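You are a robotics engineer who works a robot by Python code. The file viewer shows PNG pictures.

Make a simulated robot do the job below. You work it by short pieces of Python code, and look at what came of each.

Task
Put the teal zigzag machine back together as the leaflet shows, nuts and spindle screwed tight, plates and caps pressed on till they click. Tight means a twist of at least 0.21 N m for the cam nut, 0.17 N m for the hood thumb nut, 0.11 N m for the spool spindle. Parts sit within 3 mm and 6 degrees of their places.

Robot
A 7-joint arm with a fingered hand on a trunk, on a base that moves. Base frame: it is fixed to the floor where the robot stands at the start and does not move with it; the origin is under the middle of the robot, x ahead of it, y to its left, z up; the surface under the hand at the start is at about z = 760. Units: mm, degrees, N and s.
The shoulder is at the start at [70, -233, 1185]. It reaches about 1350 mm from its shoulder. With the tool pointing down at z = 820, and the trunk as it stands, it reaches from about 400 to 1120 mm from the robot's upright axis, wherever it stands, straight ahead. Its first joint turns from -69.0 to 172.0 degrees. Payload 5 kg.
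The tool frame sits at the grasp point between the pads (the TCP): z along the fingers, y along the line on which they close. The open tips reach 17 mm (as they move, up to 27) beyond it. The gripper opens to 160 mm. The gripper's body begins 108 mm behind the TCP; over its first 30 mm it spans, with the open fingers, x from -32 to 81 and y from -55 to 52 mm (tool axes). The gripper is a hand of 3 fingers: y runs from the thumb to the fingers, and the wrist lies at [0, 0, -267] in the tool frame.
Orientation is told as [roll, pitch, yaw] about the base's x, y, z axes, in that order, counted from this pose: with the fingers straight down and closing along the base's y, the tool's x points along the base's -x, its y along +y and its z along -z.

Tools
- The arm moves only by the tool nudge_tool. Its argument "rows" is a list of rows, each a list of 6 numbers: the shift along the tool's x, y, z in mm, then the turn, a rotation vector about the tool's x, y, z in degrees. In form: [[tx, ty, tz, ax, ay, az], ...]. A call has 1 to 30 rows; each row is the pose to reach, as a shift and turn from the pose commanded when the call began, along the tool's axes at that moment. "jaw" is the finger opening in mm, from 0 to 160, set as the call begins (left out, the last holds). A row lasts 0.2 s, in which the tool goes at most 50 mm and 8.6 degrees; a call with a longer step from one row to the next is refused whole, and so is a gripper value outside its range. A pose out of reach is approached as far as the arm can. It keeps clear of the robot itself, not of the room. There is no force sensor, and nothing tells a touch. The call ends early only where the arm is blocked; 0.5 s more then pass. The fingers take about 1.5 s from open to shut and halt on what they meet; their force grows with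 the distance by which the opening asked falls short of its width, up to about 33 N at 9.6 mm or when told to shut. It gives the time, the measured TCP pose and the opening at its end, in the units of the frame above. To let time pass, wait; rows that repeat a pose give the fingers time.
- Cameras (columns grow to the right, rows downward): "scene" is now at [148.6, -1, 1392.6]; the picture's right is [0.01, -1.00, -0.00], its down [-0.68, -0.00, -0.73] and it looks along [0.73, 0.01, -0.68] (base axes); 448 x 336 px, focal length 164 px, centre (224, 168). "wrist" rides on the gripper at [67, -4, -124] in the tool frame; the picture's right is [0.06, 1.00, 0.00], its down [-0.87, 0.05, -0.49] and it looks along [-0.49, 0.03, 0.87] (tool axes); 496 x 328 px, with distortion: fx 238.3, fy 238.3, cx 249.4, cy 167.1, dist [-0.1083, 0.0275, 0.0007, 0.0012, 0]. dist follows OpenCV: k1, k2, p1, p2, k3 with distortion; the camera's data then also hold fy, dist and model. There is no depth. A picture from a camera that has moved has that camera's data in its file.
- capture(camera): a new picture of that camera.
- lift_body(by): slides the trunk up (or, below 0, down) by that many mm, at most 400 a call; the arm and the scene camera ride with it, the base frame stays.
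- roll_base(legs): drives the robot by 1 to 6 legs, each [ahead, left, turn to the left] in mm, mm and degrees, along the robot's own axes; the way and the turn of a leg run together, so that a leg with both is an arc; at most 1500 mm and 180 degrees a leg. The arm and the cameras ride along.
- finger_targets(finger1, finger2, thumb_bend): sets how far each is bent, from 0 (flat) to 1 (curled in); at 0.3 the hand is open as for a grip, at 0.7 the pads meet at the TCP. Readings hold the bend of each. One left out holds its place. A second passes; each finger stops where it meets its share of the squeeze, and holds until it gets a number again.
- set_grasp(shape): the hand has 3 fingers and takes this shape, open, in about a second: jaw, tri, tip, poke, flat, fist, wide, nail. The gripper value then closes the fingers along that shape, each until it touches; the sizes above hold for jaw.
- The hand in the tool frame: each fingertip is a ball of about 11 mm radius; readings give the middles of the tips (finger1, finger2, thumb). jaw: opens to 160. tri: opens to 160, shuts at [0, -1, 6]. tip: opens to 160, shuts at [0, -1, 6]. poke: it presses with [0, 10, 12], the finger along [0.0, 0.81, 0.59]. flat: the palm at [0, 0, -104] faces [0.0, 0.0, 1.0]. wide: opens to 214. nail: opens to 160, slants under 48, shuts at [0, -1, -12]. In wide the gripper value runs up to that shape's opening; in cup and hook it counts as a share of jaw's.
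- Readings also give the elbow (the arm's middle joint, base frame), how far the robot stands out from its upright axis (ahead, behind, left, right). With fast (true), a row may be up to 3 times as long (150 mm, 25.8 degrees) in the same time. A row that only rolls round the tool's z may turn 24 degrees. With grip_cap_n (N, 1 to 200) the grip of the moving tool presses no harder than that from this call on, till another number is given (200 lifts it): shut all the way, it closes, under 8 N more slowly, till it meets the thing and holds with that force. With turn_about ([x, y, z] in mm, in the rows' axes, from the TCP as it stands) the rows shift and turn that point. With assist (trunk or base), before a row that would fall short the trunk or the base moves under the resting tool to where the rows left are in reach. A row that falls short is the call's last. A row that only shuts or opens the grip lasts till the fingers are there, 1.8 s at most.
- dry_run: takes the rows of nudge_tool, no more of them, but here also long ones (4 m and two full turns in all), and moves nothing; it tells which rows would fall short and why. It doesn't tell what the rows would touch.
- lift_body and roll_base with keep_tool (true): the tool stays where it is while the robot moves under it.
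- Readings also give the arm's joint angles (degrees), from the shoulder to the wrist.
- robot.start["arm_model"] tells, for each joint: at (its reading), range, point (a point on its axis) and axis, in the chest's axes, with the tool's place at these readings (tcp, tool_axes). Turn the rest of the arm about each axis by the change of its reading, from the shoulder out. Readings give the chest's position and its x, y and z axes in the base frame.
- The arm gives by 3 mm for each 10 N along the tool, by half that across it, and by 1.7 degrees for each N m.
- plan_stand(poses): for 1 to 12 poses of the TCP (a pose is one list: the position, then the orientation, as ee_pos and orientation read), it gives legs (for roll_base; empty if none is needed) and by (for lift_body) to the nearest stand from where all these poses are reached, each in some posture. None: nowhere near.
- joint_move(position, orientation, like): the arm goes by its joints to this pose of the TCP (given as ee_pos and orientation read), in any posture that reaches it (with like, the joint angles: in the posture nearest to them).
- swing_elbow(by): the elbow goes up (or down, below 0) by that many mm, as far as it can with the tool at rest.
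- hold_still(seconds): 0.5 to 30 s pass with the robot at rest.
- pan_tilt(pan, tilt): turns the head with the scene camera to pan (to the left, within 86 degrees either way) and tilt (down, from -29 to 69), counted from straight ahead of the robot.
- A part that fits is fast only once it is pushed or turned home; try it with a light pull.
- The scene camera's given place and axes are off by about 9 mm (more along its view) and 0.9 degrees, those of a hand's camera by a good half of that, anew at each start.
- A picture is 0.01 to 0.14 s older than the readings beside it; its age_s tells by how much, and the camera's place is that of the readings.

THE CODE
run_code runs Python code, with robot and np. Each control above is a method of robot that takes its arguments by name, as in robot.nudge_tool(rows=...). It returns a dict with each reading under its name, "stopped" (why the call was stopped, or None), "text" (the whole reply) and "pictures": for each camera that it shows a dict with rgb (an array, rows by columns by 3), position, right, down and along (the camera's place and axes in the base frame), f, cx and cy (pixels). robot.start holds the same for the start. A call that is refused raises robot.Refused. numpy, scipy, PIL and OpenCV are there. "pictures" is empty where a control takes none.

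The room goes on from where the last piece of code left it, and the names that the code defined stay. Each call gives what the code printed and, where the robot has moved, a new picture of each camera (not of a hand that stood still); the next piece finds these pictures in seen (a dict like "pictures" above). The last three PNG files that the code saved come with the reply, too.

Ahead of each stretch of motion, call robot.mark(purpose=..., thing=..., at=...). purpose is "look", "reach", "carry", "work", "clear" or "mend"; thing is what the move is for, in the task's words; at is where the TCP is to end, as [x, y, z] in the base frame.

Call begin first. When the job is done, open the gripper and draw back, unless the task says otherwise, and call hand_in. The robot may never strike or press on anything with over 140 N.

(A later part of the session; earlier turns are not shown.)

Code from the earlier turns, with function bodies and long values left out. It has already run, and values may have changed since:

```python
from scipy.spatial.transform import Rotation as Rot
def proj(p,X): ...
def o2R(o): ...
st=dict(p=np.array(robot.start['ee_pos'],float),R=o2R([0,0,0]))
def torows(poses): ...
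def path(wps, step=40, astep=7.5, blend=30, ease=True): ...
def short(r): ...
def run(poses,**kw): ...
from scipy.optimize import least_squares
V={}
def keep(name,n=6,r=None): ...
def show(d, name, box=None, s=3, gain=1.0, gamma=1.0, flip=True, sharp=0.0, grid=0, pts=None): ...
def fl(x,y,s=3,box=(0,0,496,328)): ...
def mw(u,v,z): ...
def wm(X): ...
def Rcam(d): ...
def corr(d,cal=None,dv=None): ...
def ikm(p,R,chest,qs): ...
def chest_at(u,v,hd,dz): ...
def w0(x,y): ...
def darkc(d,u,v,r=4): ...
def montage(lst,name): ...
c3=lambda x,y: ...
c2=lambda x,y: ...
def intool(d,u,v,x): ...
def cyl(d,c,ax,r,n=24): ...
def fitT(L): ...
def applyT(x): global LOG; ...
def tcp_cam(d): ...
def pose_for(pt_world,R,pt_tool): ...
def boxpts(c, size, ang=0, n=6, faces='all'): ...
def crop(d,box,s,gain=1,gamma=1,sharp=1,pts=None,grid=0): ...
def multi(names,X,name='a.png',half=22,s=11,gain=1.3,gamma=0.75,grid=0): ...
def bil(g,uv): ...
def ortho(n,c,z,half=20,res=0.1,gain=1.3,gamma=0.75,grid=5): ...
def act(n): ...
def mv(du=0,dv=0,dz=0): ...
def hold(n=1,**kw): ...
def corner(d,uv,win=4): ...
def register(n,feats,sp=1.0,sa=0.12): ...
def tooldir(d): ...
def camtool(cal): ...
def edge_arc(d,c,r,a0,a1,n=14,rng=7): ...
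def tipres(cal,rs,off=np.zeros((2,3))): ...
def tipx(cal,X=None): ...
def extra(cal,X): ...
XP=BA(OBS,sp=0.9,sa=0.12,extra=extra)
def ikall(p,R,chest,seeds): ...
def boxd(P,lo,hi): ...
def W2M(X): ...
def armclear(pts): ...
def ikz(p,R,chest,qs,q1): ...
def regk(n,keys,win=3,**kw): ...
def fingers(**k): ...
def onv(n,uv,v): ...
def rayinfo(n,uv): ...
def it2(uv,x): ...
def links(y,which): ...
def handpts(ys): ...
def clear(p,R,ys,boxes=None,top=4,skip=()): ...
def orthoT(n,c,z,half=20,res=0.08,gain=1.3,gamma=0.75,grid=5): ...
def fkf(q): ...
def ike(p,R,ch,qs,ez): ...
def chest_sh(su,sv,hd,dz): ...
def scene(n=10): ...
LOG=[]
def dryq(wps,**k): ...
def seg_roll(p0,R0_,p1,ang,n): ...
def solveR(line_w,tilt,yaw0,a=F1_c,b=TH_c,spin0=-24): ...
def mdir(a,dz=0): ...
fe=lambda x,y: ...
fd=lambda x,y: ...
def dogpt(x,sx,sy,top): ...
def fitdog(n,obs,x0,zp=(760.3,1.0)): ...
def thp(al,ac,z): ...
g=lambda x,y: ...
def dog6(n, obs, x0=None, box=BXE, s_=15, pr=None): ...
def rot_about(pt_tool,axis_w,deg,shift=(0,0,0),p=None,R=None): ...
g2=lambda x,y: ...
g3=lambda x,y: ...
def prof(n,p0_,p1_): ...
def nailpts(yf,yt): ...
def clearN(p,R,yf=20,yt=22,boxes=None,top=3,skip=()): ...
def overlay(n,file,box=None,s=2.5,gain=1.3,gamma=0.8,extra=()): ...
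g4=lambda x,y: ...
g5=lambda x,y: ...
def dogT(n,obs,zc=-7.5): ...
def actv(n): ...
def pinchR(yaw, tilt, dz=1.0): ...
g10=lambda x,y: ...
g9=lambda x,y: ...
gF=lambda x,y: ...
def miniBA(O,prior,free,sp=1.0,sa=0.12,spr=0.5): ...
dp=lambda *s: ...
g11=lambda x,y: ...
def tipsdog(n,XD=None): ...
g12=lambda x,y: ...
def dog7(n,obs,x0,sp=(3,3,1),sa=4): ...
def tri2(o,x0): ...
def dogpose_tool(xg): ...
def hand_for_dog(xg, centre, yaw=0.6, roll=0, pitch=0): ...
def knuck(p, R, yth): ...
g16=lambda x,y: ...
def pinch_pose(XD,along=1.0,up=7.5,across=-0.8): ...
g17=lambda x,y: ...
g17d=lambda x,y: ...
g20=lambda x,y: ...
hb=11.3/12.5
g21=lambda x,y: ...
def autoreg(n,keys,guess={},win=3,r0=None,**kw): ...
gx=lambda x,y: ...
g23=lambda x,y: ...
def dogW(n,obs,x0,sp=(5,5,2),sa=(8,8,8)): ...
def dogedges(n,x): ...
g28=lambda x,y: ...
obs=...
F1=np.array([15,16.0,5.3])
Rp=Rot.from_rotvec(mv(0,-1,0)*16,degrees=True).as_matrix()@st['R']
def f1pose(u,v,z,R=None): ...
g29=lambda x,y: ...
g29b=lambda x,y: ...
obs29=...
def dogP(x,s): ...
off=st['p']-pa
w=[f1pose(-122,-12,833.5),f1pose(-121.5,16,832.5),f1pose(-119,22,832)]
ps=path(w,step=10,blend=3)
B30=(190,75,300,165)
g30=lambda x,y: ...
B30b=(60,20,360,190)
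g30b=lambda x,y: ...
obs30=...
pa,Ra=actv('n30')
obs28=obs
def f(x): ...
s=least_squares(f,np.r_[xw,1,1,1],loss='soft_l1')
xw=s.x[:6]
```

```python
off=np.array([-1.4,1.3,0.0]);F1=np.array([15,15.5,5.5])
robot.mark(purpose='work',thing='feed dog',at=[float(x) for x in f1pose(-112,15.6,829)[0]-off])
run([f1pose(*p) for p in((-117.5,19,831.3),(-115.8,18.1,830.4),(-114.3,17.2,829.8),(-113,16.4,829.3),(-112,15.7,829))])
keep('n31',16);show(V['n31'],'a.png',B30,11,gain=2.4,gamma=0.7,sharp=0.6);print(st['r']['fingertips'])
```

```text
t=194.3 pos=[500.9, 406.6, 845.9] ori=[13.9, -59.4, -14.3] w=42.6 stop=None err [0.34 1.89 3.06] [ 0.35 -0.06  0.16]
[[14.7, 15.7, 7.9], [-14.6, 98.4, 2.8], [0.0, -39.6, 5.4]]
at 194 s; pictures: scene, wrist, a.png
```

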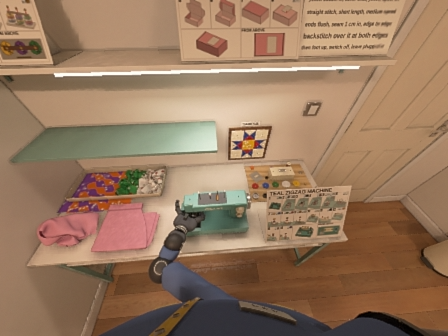

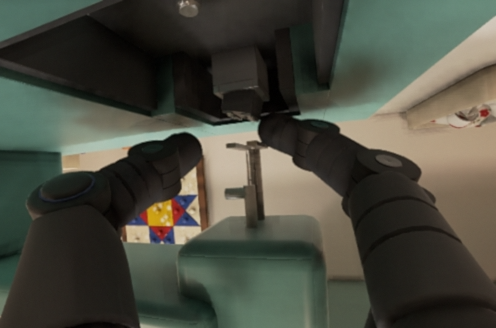

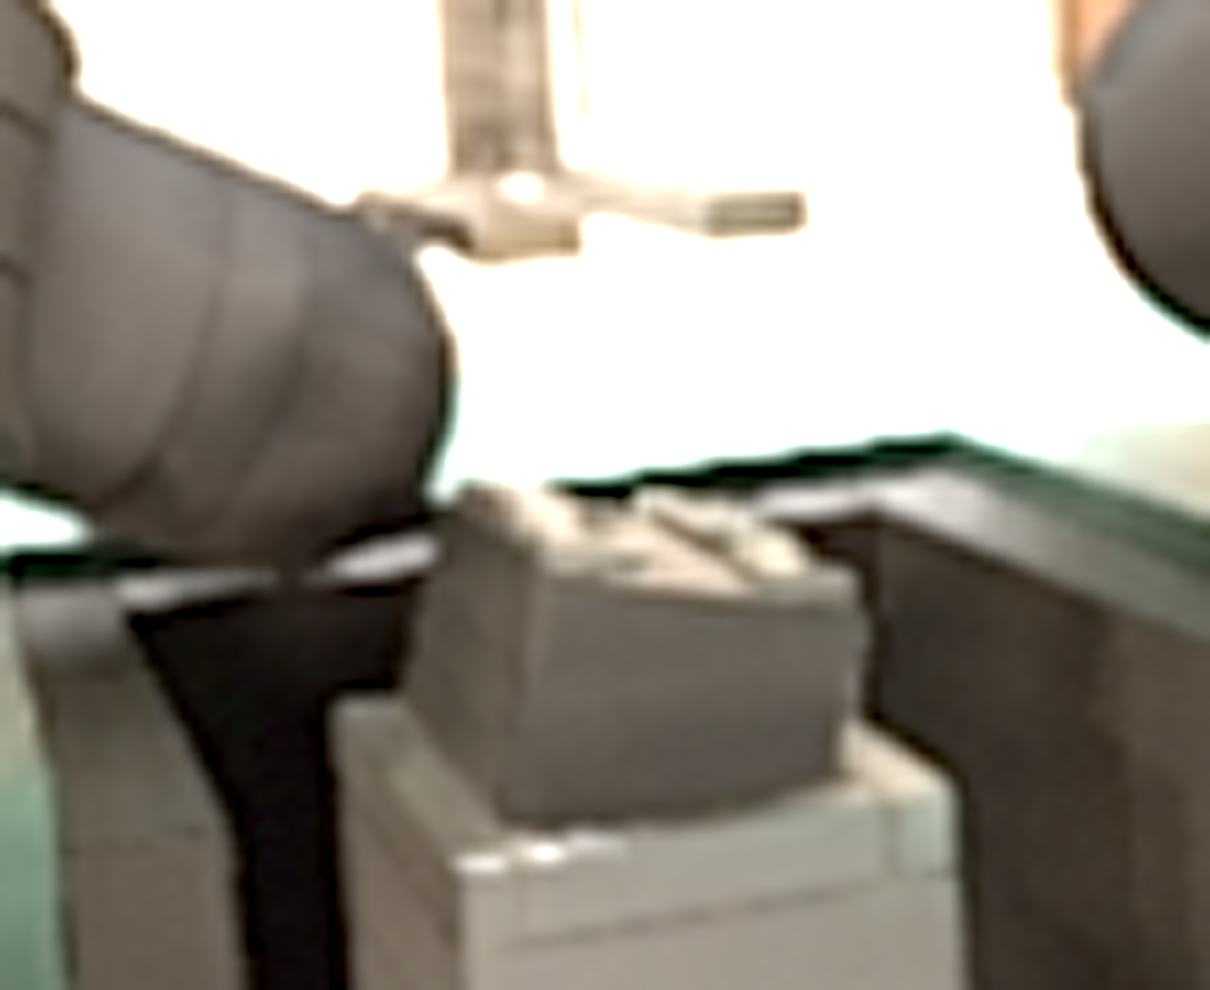

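```python
overlay('n31','b.png',B30b,4,gain=1.9,gamma=0.7)
register('n31',[(XP['tFL'],g30(458,862)),(XP['tFR'],g30(955,778)),(XP['tBL'],g30(328,700)),(XP['nBR'],g30(950,435)),(XP['nBL'],g30(-5,552))],sp=1.5)
obs31=[((1,-1,hb),g30(545,575)),((1,1,hb),g30(868,605)),((1,-1,0),g30(500,828)),((1,1,0.35),g30(840,775)),((-1,-1,0),g30(395,705)),((-1,-1,hb),g30(452,505)),((-0.93,1,1),g30(728,505)),((-0.93,0.36,1),g30(638,492))]
xw=dogW('n31',obs31,np.array([-99.5,3.7,811,1,-12,3.]),sp=(2,1.0,1.5))
print(dogP(xw,(-1,-1,hb)))
pa,Ra=actv('n31');print(st['p']-pa,[wm(pa+Ra@t).round(1) for t in list(V['n31']['tips'])+[F1]],clear(pa,Ra,(15,98,-39),top=9))
```

```text
n31 dv [-0.12 -2.29 -0.48 -0.   -0.03 -0.02] res [-0.3  0.   0.4 -0.7 -0.4 -0.2  0.1  1.3  0.2  0.3]
n31 base centre,yaw,roll,pitch [-100.04    3.26  811.02    0.26  -14.44    0.46] +- [0.22 0.7  0.19 0.45 0.52 0.45] res [ 0.1 -0.3  0.3 -2.3 -0.3  0.  -0.2  2.5 -1.9 -0.6  2.6  2.9 -0.  -1.  -0.5 -1.3]
[array([-107.5,   -7.2,  812.9]), array([-92.5,  -7.1, 809. ]), array([-107.6,   13.6,  813. ]), array([-92.6,  13.7, 809.2])]
[-104.77   13.53  823.98]
[-1.4  -0.51 -2.16] [array([-113.5,   18.4,  830.4]), array([-186. ,   50.6,  868.2]), array([-57.8,   7.1, 837.5]), array([-113.8,   16.2,  831.3])] [(-1.9, 'foot', 'f10'), (2.1, 'ledB', 'f10'), (3.1, 'bedB', 'f10'), (3.6, 'ledNL', 'f10'), (3.7, 'bedNR', 'th0'), (3.8, 'bedR', 'th0'), (4.2, 'needle', 'f10'), (4.5, 'bedNL', 'f10'), (8.8, 'socket', 'f10')]
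at 194 s; pictures: b.png
```

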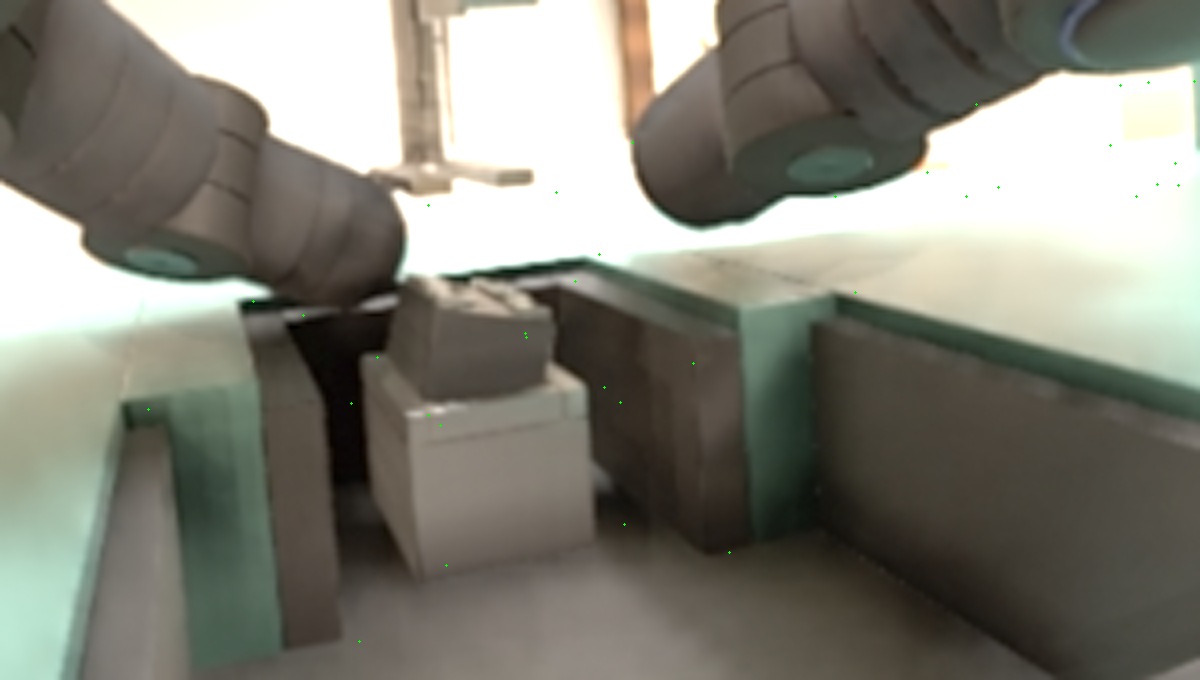

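```python
Rp=Rot.from_rotvec(mv(0,-1,0)*3,degrees=True).as_matrix()@Rp
pl=[(-115,13,830.5),(-116.2,8,829.8),(-116,4,829),(-114.6,3.5,828.3),(-113.4,3.5,828),(-112.4,3.5,827.8)]
for p in pl: q,R=f1pose(*p);print(clear(q-off,R,(15.5,98,-39),top=4))
run([f1pose(*p) for p in pl])
keep('n32',16);show(V['n32'],'a.png',B30,11,gain=2.4,gamma=0.7,sharp=0.6);print(st['r']['fingertips'])
```

```text
[(-0.2, 'foot', 'f10'), (2.2, 'ledNL', 'f10'), (2.7, 'bedNL', 'f10'), (2.9, 'ledB', 'f10')]
[(1.0, 'ledNL', 'f10'), (1.1, 'foot', 'f10'), (1.6, 'bedNL', 'f10'), (5.4, 'bedNR', 'th0')]
[(0.4, 'ledNL', 'f10'), (1.0, 'bedNL', 'f10'), (1.5, 'foot', 'f10'), (4.6, 'bedNR', 'th0')]
[(0.5, 'ledNL', 'f10'), (0.9, 'bedNL', 'f10'), (1.1, 'foot', 'f10'), (3.9, 'bedNR', 'th0')]
[(0.6, 'ledNL', 'f10'), (0.7, 'foot', 'f10'), (1.2, 'bedNL', 'f10'), (3.6, 'bedNR', 'th0')]
[(0.4, 'foot', 'f10'), (0.7, 'ledNL', 'f10'), (1.3, 'bedNL', 'f10'), (3.4, 'bedNR', 'th0')]
t=195.1 pos=[500.1, 407.0, 843.8] ori=[12.0, -59.8, -12.8] w=46.5 stop=None err [11.64  4.19  1.28] [2.23 0.52 0.03]
[[14.9, 19.7, 4.9], [-14.6, 98.4, 2.8], [0.0, -39.6, 5.4]]
at 195 s; pictures: scene, wrist, a.png
```

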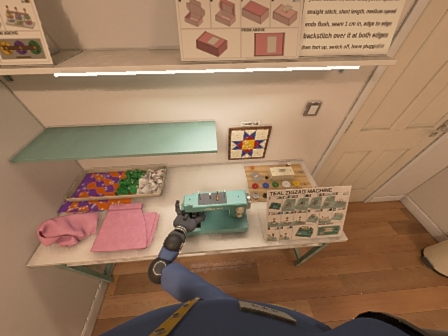

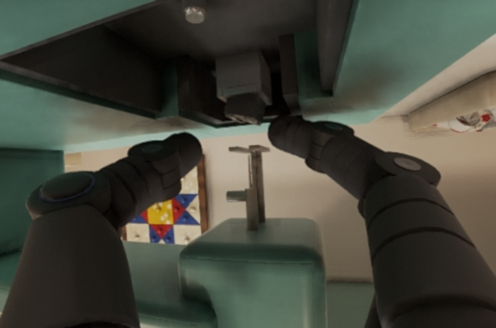

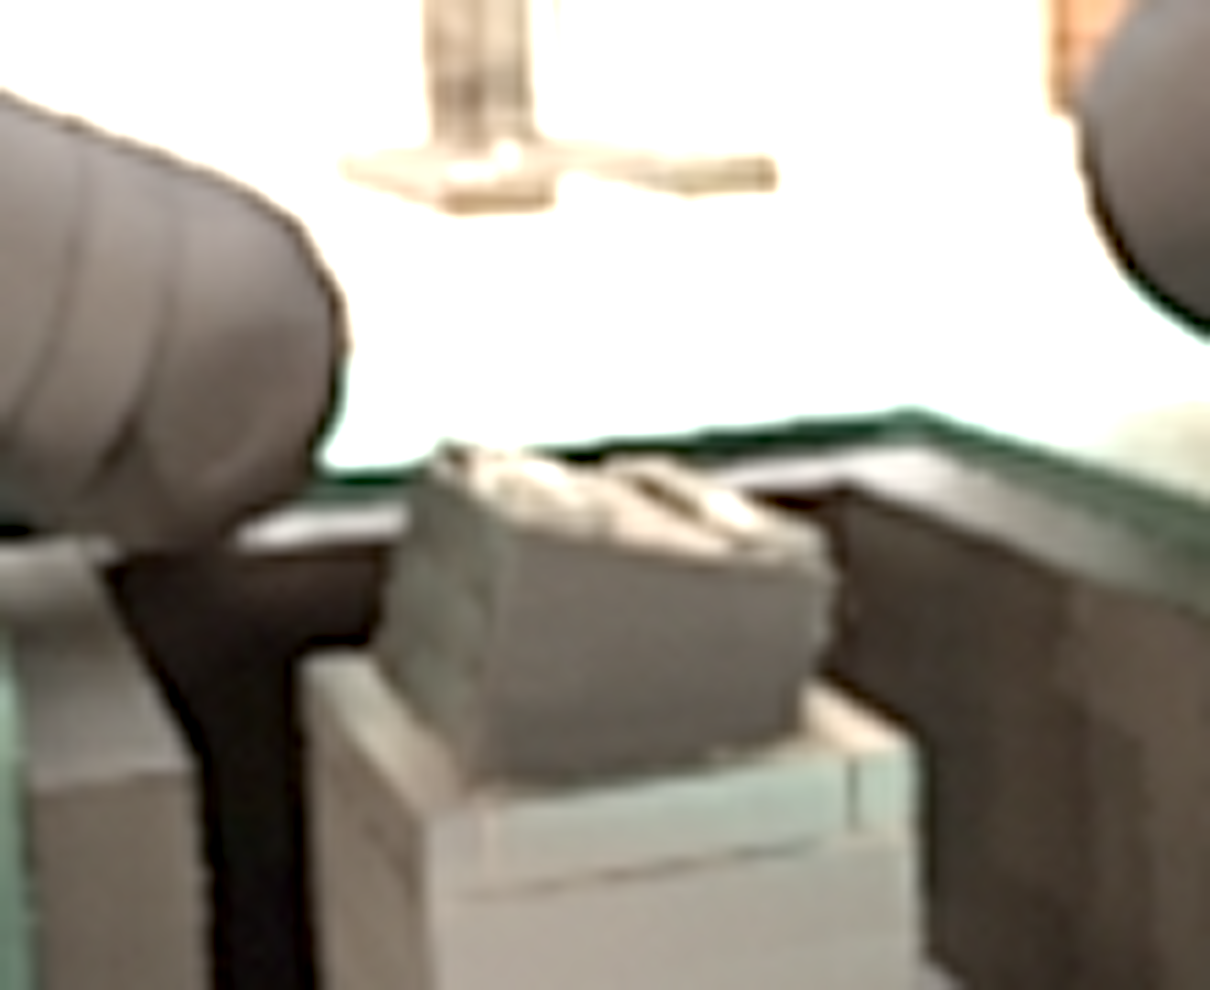

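```python
print(st['r']['text']);print(LOG[-2][2]['text'][:900])
```

```text
time_s: 195.1
ee_pos: [500.1, 407.0, 843.8]
orientation: [12.0, -59.8, -12.8]
gripper_width: 46.5
shape: fingers
bend: [0.66, 0.24, 0.56]
fingertips: [[14.9, 19.7, 4.9], [-14.6, 98.4, 2.8], [0.0, -39.6, 5.4]]
joint angles: [1.1, -5.5, -64.7, 96.7, 80.6, -30.6, -97.0]
elbow: [61.4, 4.4, 925.0]
out of reach, approached as far as the arm can: row 1 (row 1: the arm would meet the robot's body; short by 4.0 mm and 2.0 degrees)
joints allow a turn about the tool's z of: [0.0, -70.0]
trunk travel left (down, up): [-868.0, 72.0]
robot x, y, heading: [-57.0, 130.4, 10.1]
stands out: [645.0, 280.0, 300.0, 309.0]
chest position: [-56.6, 130.0, 1477.4]
chest axes: [[0.9847, 0.1744, -0.0016], [-0.1744, 0.9847, 0.0006], [0.0017, -0.0003, 1.0]]
head pan, tilt: [0.0, 47.9]
time_s: 194.3
ee_pos: [500.9, 406.6, 845.9]
orientation: [13.9, -59.4, -14.3]
gripper_width: 42.6
shape: fingers
bend: [0.67, 0.24, 0.56]
fingertips: [[14.7, 15.7, 7.9], [-14.6, 98.4, 2.8], [0.0, -39.6, 5.4]]
joint angles: [1.1, -5.2, -64.5, 97.1, 80.1, -31.2, -96.2]
elbow: [63.2, 1.5, 922.8]
joints allow a turn about the tool's z of: [0.0, -70.0]
trunk travel left (down, up): [-868.0, 72.0]
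robot x, y, heading: [-57.0, 130.5, 10.2]
stands out: [646.0, 280.0, 298.0, 309.0]
chest position: [-57.3, 129.5, 1478.2]
chest axes: [[0.9846, 0.1746, -0.0009], [-0.1746, 0.9846, 0.0006], [0.001, -0.0005, 1.0]]
head pan, tilt: [0.0, 47.9]
at 195 s; pictures: none, as the robot has not moved
```

```python
def run(poses,check=True,**kw):
    r=None
    for i in range(0,len(poses),30):
        ch=poses[i:i+30]
        if check and len(ch)>1:
            t=robot.dry_run(rows=torows(ch))['text'].split('\n')[0]
            if 'every row' not in t: print('NOT RUN:',t);raise RuntimeError('dry run failed')
        r=robot.nudge_tool(rows=torows(ch),**kw)
        st['p'],st['R']=np.array(ch[-1][0],float),ch[-1][1]
        st['r']=r
        e=np.array(r['ee_pos'])-st['p'];ea=Rot.from_matrix(o2R(r['orientation'])@st['R'].T).as_rotvec(degrees=True)
        LOG.append((st['p'].copy(),st['R'].copy(),{k:v for k,v in r.items() if k!='pictures'}))
        print(short(r),'err',e,ea)
        if r['stopped'] or 'out of reach' in r['text']:
            print(r['text']);sync();raise RuntimeError('fell short')
    return r
def sync():
    # the commanded pose, read from a dry run of a zero row: its fingertips are the readings put at that pose
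    r=st['r'];st['p']=np.array(r['ee_pos'],float)-[1.5,-0.7,0];st['R']=o2R(r['orientation'])
    t=robot.dry_run(rows=[[0,0,0,0,0,0]])['text'];print(t);print('mine',[(st['p']+st['R']@np.array(x)).round(1) for x in r['fingertips']])
sync()
print(st['r']['ee_pos'])
register('n32',[(XP['tFL'],g30(425,815)),(XP['tFR'],g30(915,742)),(XP['tBL'],g30(298,655)),(XP['nBR'],g30(912,408))],sp=1.5)
pa,Ra=actv('n32');print(st['p']-pa,[wm(pa+Ra@t).round(1) for t in list(V['n32']['tips'])+[F1]],clear(pa,Ra,(19,98,-39),top=9))
```

```text
every row is in reach
fingertips at the last pose, as now bent (base frame): [[499.0, 426.0, 829.0], [515.0, 501.0, 865.0], [504.0, 364.0, 836.0]]
mine [array([496.4, 429. , 830.6]), array([512.3, 503.9, 865.3]), array([501.7, 368.4, 837. ])]
[500.1, 407.0, 843.8]
n32 dv [-0.09 -0.03 -0.28 -0.    0.   -0.06] res [ 0.2  0.4  0.5 -0.5 -0.4 -0.7 -0.7  0.9]
[-1.8   3.53  0.45] [array([-117. ,   15.2,  830.1]), array([-185.6,   49.1,  864.9]), array([-57. ,   5.2, 836.5]), array([-112.9,   14.4,  829.3])] [(0.8, 'ledB', 'f10'), (0.8, 'ledNL', 'f10'), (1.3, 'foot', 'f10'), (1.8, 'bedNL', 'f10'), (2.4, 'bedB', 'f10'), (2.7, 'bedNR', 'th0'), (2.7, 'bedR', 'th0'), (7.4, 'bedL', 'f11'), (7.4, 'needle', 'f10')]
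at 195 s; pictures: scene, wrist
```

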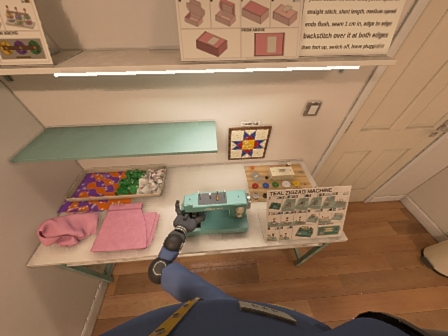

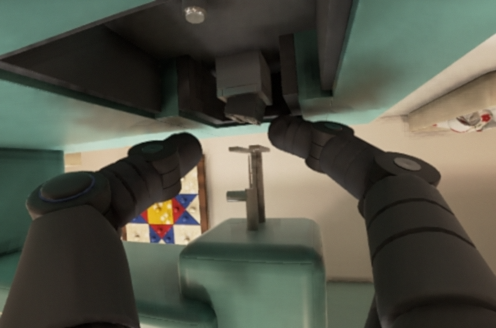

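```python
import re
def sync():
    r=st['r'];st['p']=np.array(r['ee_pos'],float);st['R']=o2R(r['orientation']);tp=np.array(r['fingertips']);ds=[]
    for k in range(6):
        sh=np.array([0.37,0.61,0.23])*k*0.5
        t=robot.dry_run(rows=[list(sh)+[0,0,0]])['text'];m=np.array(eval(re.search(r'\(base frame\): (\[\[.*\]\])',t).group(1)))
        ds.append((m-(st['p']+(tp+sh)@st['R'].T)).mean(0))
    st['p']=st['p']+np.mean(ds,0);print('sync',np.mean(ds,0).round(1),np.std(ds,0).round(1))
sync();print(st['p']-pa)
Rc_=st['R'].copy()
for droll in(0,-2,-4):
  for dt in(0,-3,-6):
    for dy in (0,4):
      Rp=Rot.from_euler('z',dy,degrees=True).as_matrix()@Rot.from_rotvec(mv(0,-1,0)*droll,degrees=True).as_matrix()@Rot.from_rotvec(mv(1,0,0)*dt,degrees=True).as_matrix()@Rc_
      pl=[(-115.5,12,831),(-116,4,829.5),(-112.4,3.5,828)]
      t=robot.dry_run(rows=torows([f1pose(*p) for p in pl]))['text'].split('\n')[0]
      q,R=f1pose(*pl[-1]);q0,_=f1pose(*pl[0]);print(droll,dt,dy,t[:40],clear(q-off,R,(15.5,98,-39),top=2,skip=('foot','ledNL','bedNL')),clear(q0-off,R,(15.5,98,-39),top=1,skip=('foot','ledNL','bedNL','ledB','bedB','needle')))
```

```text
sync [ 1.1 -2.8 -1. ] [0.1 0.2 0.1]
[ 0.82 -0.   -0.5 ]
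0 0 0 every row is in reach [(1.4, 'bedNR', 'th0'), (1.4, 'bedR', 'th0')] [(4.4, 'bedNR', 'th0')]
0 0 4 every row is in reach [(1.4, 'bedNR', 'th0'), (1.4, 'bedR', 'th0')] [(4.4, 'bedNR', 'th0')]
0 -3 0 would fall short: row 1, 2, 3 (row 1: th [(1.9, 'bedNR', 'th0'), (1.9, 'bedR', 'th0')] [(4.9, 'bedNR', 'th0')]
0 -3 4 every row is in reach [(1.9, 'bedNR', 'th0'), (1.9, 'bedR', 'th0')] [(4.9, 'bedNR', 'th0')]
0 -6 0 would fall short: row 1, 2, 3 (row 1: th [(2.3, 'bedNR', 'th0'), (2.3, 'bedR', 'th0')] [(5.3, 'bedNR', 'th0')]
0 -6 4 every row is in reach [(2.3, 'bedNR', 'th0'), (2.3, 'bedR', 'th0')] [(5.3, 'bedNR', 'th0')]
-2 0 0 every row is in reach [(-0.5, 'bedNR', 'th0'), (-0.5, 'bedR', 'th0')] [(2.5, 'bedNR', 'th0')]
-2 0 4 every row is in reach [(-0.5, 'bedNR', 'th0'), (-0.5, 'bedR', 'th0')] [(2.5, 'bedNR', 'th0')]
-2 -3 0 would fall short: row 1 (row 1: the arm  [(-0.1, 'bedNR', 'th0'), (-0.1, 'bedR', 'th0')] [(2.9, 'bedNR', 'th0')]
-2 -3 4 every row is in reach [(-0.1, 'bedNR', 'th0'), (-0.1, 'bedR', 'th0')] [(2.9, 'bedNR', 'th0')]
-2 -6 0 would fall short: row 1, 2, 3 (row 1: th [(0.4, 'bedNR', 'th0'), (0.4, 'bedR', 'th0')] [(3.4, 'bedNR', 'th0')]
-2 -6 4 every row is in reach [(0.4, 'bedNR', 'th0'), (0.4, 'bedR', 'th0')] [(3.4, 'bedNR', 'th0')]
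-4 0 0 every row is in reach [(-2.5, 'bedNR', 'th0'), (-2.5, 'bedR', 'th0')] [(0.5, 'bedNR', 'th0')]
-4 0 4 every row is in reach [(-2.5, 'bedNR', 'th0'), (-2.5, 'bedR', 'th0')] [(0.5, 'bedNR', 'th0')]
-4 -3 0 every row is in reach [(-2.0, 'bedNR', 'th0'), (-2.0, 'bedR', 'th0')] [(1.0, 'bedNR', 'th0')]
-4 -3 4 every row is in reach [(-2.0, 'bedNR', 'th0'), (-2.0, 'bedR', 'th0')] [(1.0, 'bedNR', 'th0')]
-4 -6 0 every row is in reach [(-1.6, 'bedNR', 'th0'), (-1.6, 'bedR', 'th0')] [(1.4, 'bedNR', 'th0')]
-4 -6 4 every row is in reach [(-1.6, 'bedNR', 'th0'), (-1.6, 'bedR', 'th0')] [(1.4, 'bedNR', 'th0')]
at 195 s; pictures: scene, wrist
```

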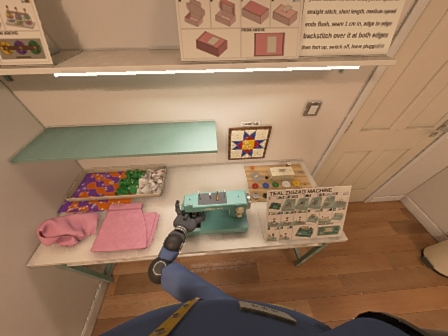

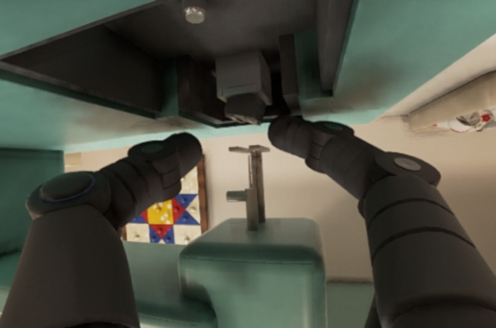

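```python
Rp=Rot.from_euler('z',3,degrees=True).as_matrix()@Rc_
pl=[(-115.2,13.5,831.5),(-116.3,8,831.3),(-116.3,4,830.4),(-114.8,3.5,829.3),(-113.4,3.5,828.5),(-112.3,3.5,828)]
run([f1pose(*p) for p in pl])
keep('n33',16);show(V['n33'],'a.png',B30,11,gain=2.4,gamma=0.7,sharp=0.6);print(st['r']['fingertips'])
```

```text
t=196.8 pos=[489.4, 401.7, 842.9] ori=[12.1, -59.7, -10.2] w=43.8 stop=None err [-0.12 -0.58  0.85] [ 0.07  0.09 -0.31]
[[15.0, 15.8, 6.1], [-14.6, 98.4, 2.8], [0.0, -39.6, 5.4]]
at 197 s; pictures: scene, wrist, a.png
```

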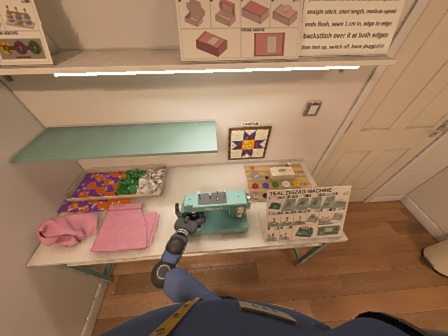

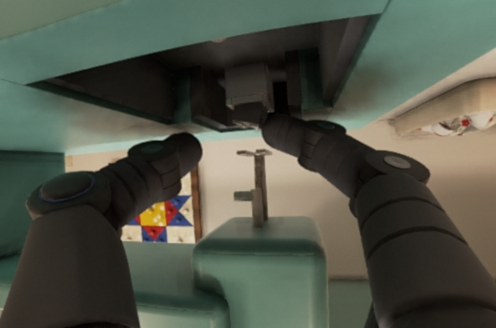

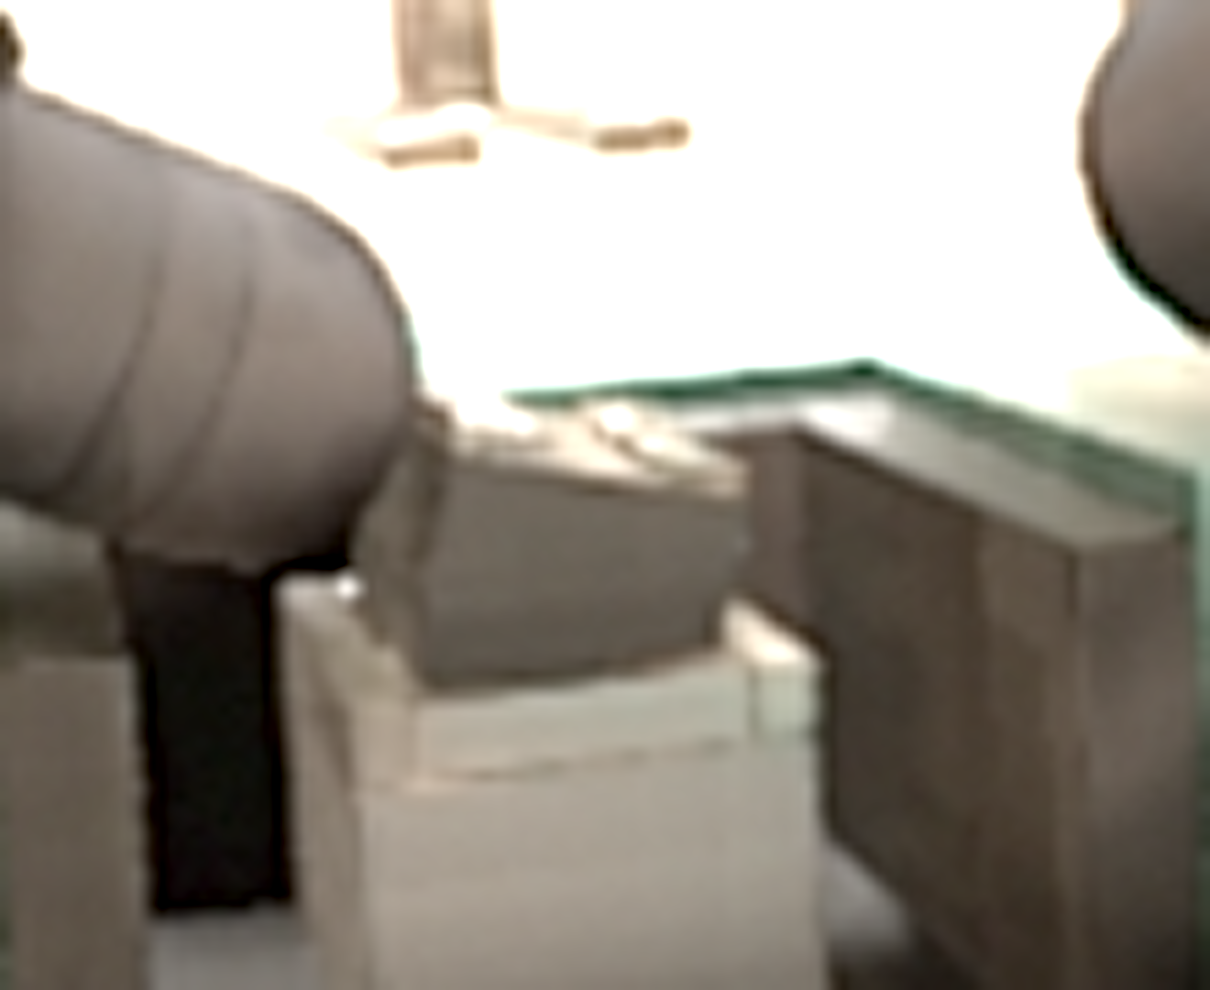

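```python
register('n33',[(XP['tFL'],g30(357,702)),(XP['tFR'],g30(822,660)),(XP['tBL'],g30(273,577)),(XP['nBR'],g30(872,358))],sp=1.5)
obs33=[((1,-1,hb),g30(445,455)),((1,1,hb),g30(755,497)),((1,-1,0.08),g30(410,680)),((1,1,0.4),g30(725,645)),((-1,-1,0),g30(345,570)),((-0.93,1,1),g30(640,400))]
xw=dogW('n33',obs33,np.array([-99.3,3.5,811,0,-14,0.]),sp=(2,0.5,1.5))
pa,Ra=actv('n33');print(st['p']-pa,[wm(pa+Ra@t).round(1) for t in list(V['n33']['tips'])],dogP(xw,(0,-1,hb)))
show(V['n33'],'a.png',(220,90,282,142),19,gain=2.4,gamma=0.7,sharp=0.6,pts=dogedges('n33',xw))
```

```text
n33 dv [ 0.46 -2.28  0.09 -0.04 -0.02 -0.06] res [ 0.1 -0.2  0.7  0.2 -0.8 -0.5 -0.2  1.1]
n33 base centre,yaw,roll,pitch [-99.98   3.1  811.31   0.89 -13.7    3.84] +- [0.16 0.47 0.15 0.57 0.6  0.58] res [-1.1 -2.5  1.4 -2.4 -0.   2.   0.2  3.5  1.  -0.8 -1.4  0.1]
[array([-107.3,   -7.5,  812.4]), array([-92.3,  -7. , 808.8]), array([-107.7,   13.2,  813.8]), array([-92.6,  13.7, 810.2])]
[-0.21  0.77  0.43] [array([-113.3,    3.1,  827.3]), array([-187.3,   33.9,  863.1]), array([-56.8,  -4. , 834.8])] [-104.82    2.16  824.09]
at 197 s; pictures: a.png
```

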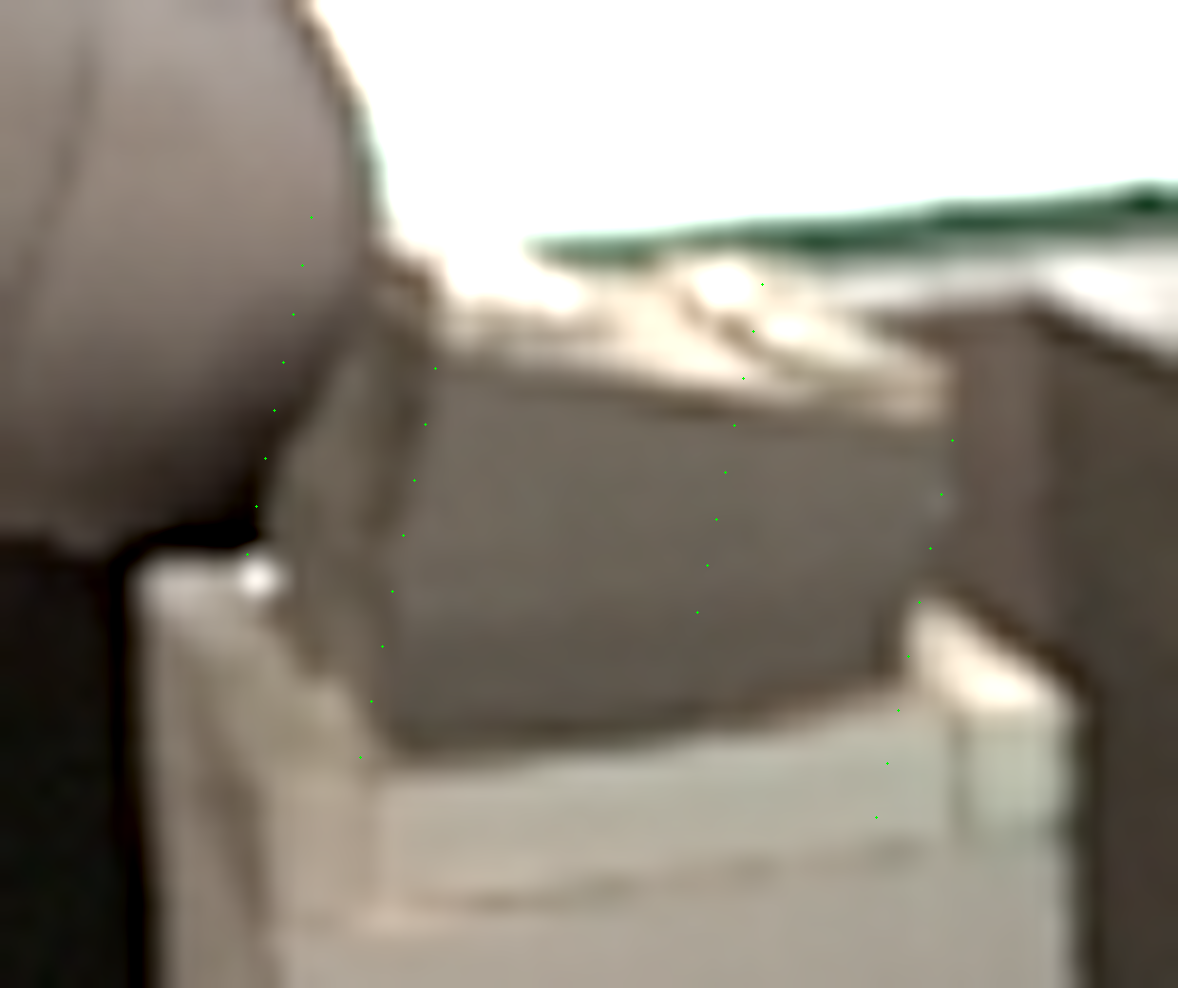

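```python
run([f1pose(*p) for p in((-111.5,3.5,827.8),(-111.3,3.5,827.8),(-112.8,3.5,828.5),(-114.6,3.5,829.6),(-116.5,3.5,831))])
keep('n34',16);show(V['n34'],'a.png',B30,11,gain=2.4,gamma=0.7,sharp=0.6);print(st['r']['fingertips'])
```

```text
t=198.1 pos=[488.8, 407.3, 844.4] ori=[12.2, -59.7, -10.2] w=44.0 stop=None err [ 0.32  0.95 -0.65] [ 0.12  0.08 -0.23]
[[14.8, 18.0, 6.2], [-14.6, 98.4, 2.8], [0.0, -39.6, 5.4]]
at 198 s; pictures: scene, wrist, a.png
```

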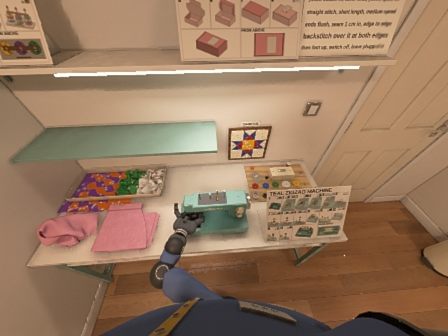

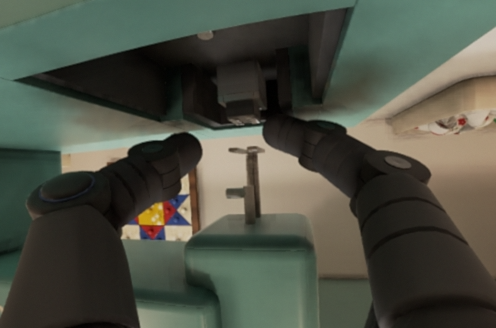

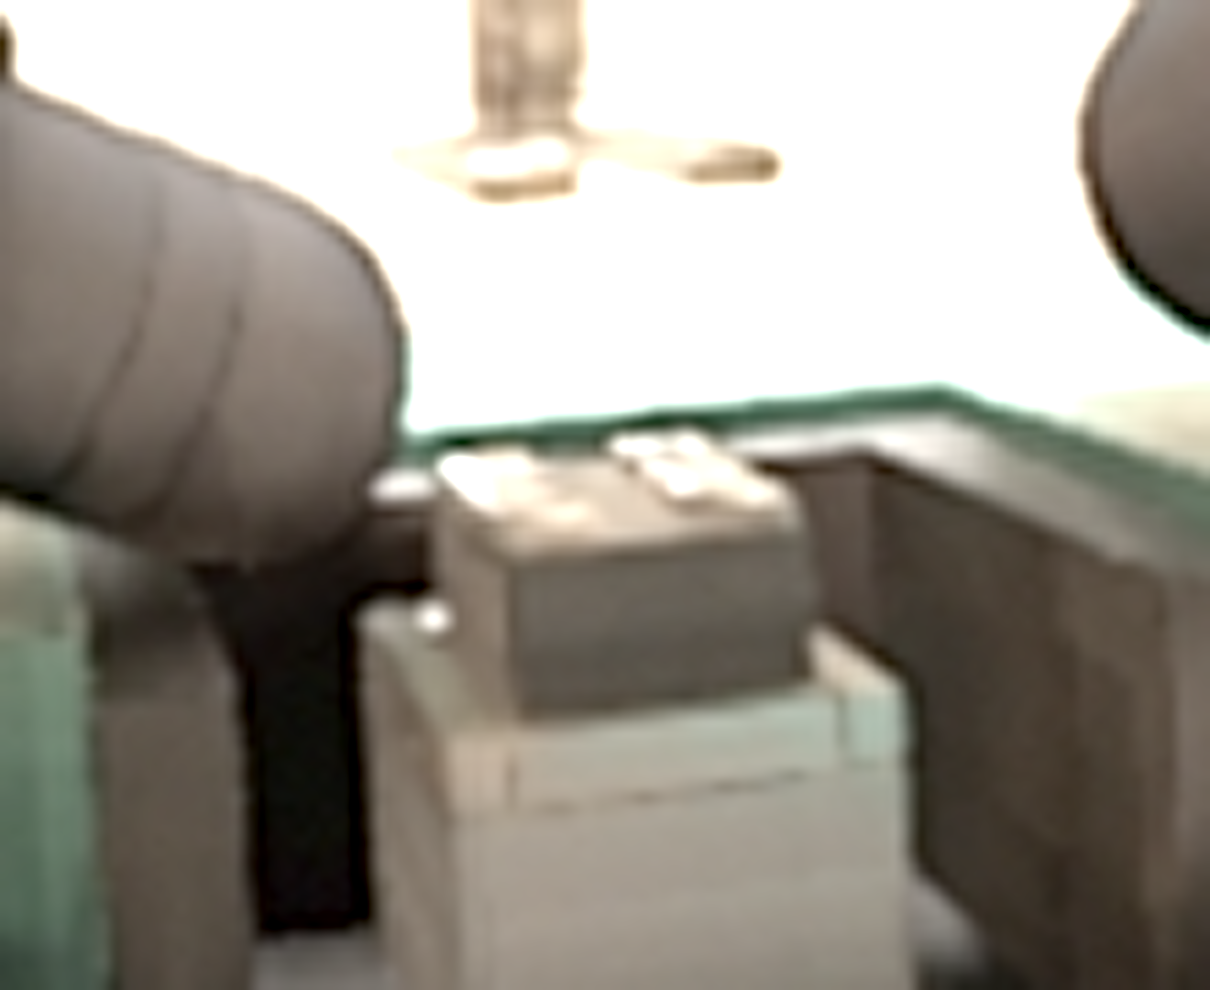

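```python
register('n34',[(XP['tFL'],g30(443,738)),(XP['tFR'],g30(905,685)),(XP['tBL'],g30(355,607)),(XP['nBR'],g30(945,385))],sp=1.5)
obs34=[((1,-1,hb),g30(510,558)),((1,1,hb),g30(805,525)),((1,-1,0.42),g30(518,715)),((1,1,0.42),g30(812,678)),((-0.93,-1,1),g30(437,460)),((-0.93,1,1),g30(700,428))]
xw=dogW('n34',obs34,np.array([-99,3.7,809,0,0,0.]),sp=(2,0.5,1.5))
for nm,X in(('hook',mw(283,114.5,780)),('case',mw(353,112,780)),('bob',mw(615,105,772)),('plate',mw(523,116,778))):
    L=[]
    for n,d in V.items():
        if 'f32' not in d or n in('LA','LB'): continue
        c=corr(d);z=(X-c['position'])@c['along']
        if z>0.6*np.linalg.norm(X-c['position']):
            uv=proj(c,X)[0]
            if 15<uv[0]<480 and 10<uv[1]<318: L.append((round(z),n,uv.round().astype(int).tolist(),round(np.degrees(np.arcsin((c['position']-X)[2]/np.linalg.norm(X-c['position']))))))
    print(nm,sorted(L)[:12])
```

```text
n34 dv [ 0.89 -2.02  0.1  -0.02 -0.03 -0.  ] res [-0.4  0.1  0.2 -0.3 -0.1 -0.2  0.1  1.5]
n34 base centre,yaw,roll,pitch [-98.52   3.55 808.85   0.12   0.16   3.11] +- [0.21 0.47 0.16 0.64 0.7  0.62] res [ 0.8 -4.  -1.4 -3.7  1.1  4.2 -0.9  4.3  0.7  0.1 -0.2 -1. ]
[array([-106.3,   -6.9,  808.3]), array([-90.8,  -6.8, 808.3]), array([-106.3,   13.9,  809.4]), array([-90.8,  13.9, 809.4])]
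hook [(283, 'b1', [325, 80], 69), (328, 'n34', [16, 136], 8), (329, 'n33', [20, 136], 8), (330, 'n30', [19, 136], 9), (332, 'n31', [24, 138], 8), (335, 'n32', [27, 135], 8), (343, 'n27', [33, 210], 9), (344, 'n24', [32, 208], 9), (344, 'n25', [33, 207], 9), (344, 'n26', [32, 206], 9), (344, 'n28', [34, 210], 9), (346, 'n23', [35, 208], 9)]
case [(280, 'b1', [268, 74], 77), (386, 'n22', [27, 217], 8), (395, 'n29', [25, 138], 8), (423, 'm1', [62, 200], 37), (426, 'n21', [50, 201], 9), (520, 'c0', [109, 182], 45)]
bob [(279, 'b1', [62, 64], 51), (550, 'c0', [22, 195], 34)]
plate [(277, 'b1', [128, 72], 62), (540, 'c0', [52, 194], 37)]
at 198 s; pictures: none, as the robot has not moved
```

```python
show(V['b1'],'a.png',(235,40,365,115),10,gain=1.2,gamma=0.85,sharp=0.6)
show(V['b1'],'b.png',(20,30,200,110),7,gain=1.2,gamma=0.85,sharp=0.6)
d=V['LA'];print(type(d),d.keys() if isinstance(d,dict) else '', d['rgb'].shape, V['LB']['rgb'].shape)
show(V['b1'],'c.png',None,2.6,gain=1.1,gamma=0.9)
import os;print(os.listdir('.'))
```

```text
<class 'dict'> dict_keys(['position', 'right', 'down', 'along', 'f', 'cx', 'cy', 'fy', 'dist', 'model', 'age_s', 'rgb', 'f32', 'name', 'cmd', 'meas', 'tips', 'q', 'dv']) (328, 496, 3) (328, 496, 3)
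['now.json', '.link', '.new', 'a.png', '.mark', 'c.png', '.shown', 'z782.png', 'printed.txt', 'z779.png', 'pics', 'z776.png', 'b.png']
at 198 s; pictures: a.png, b.png, c.png
```

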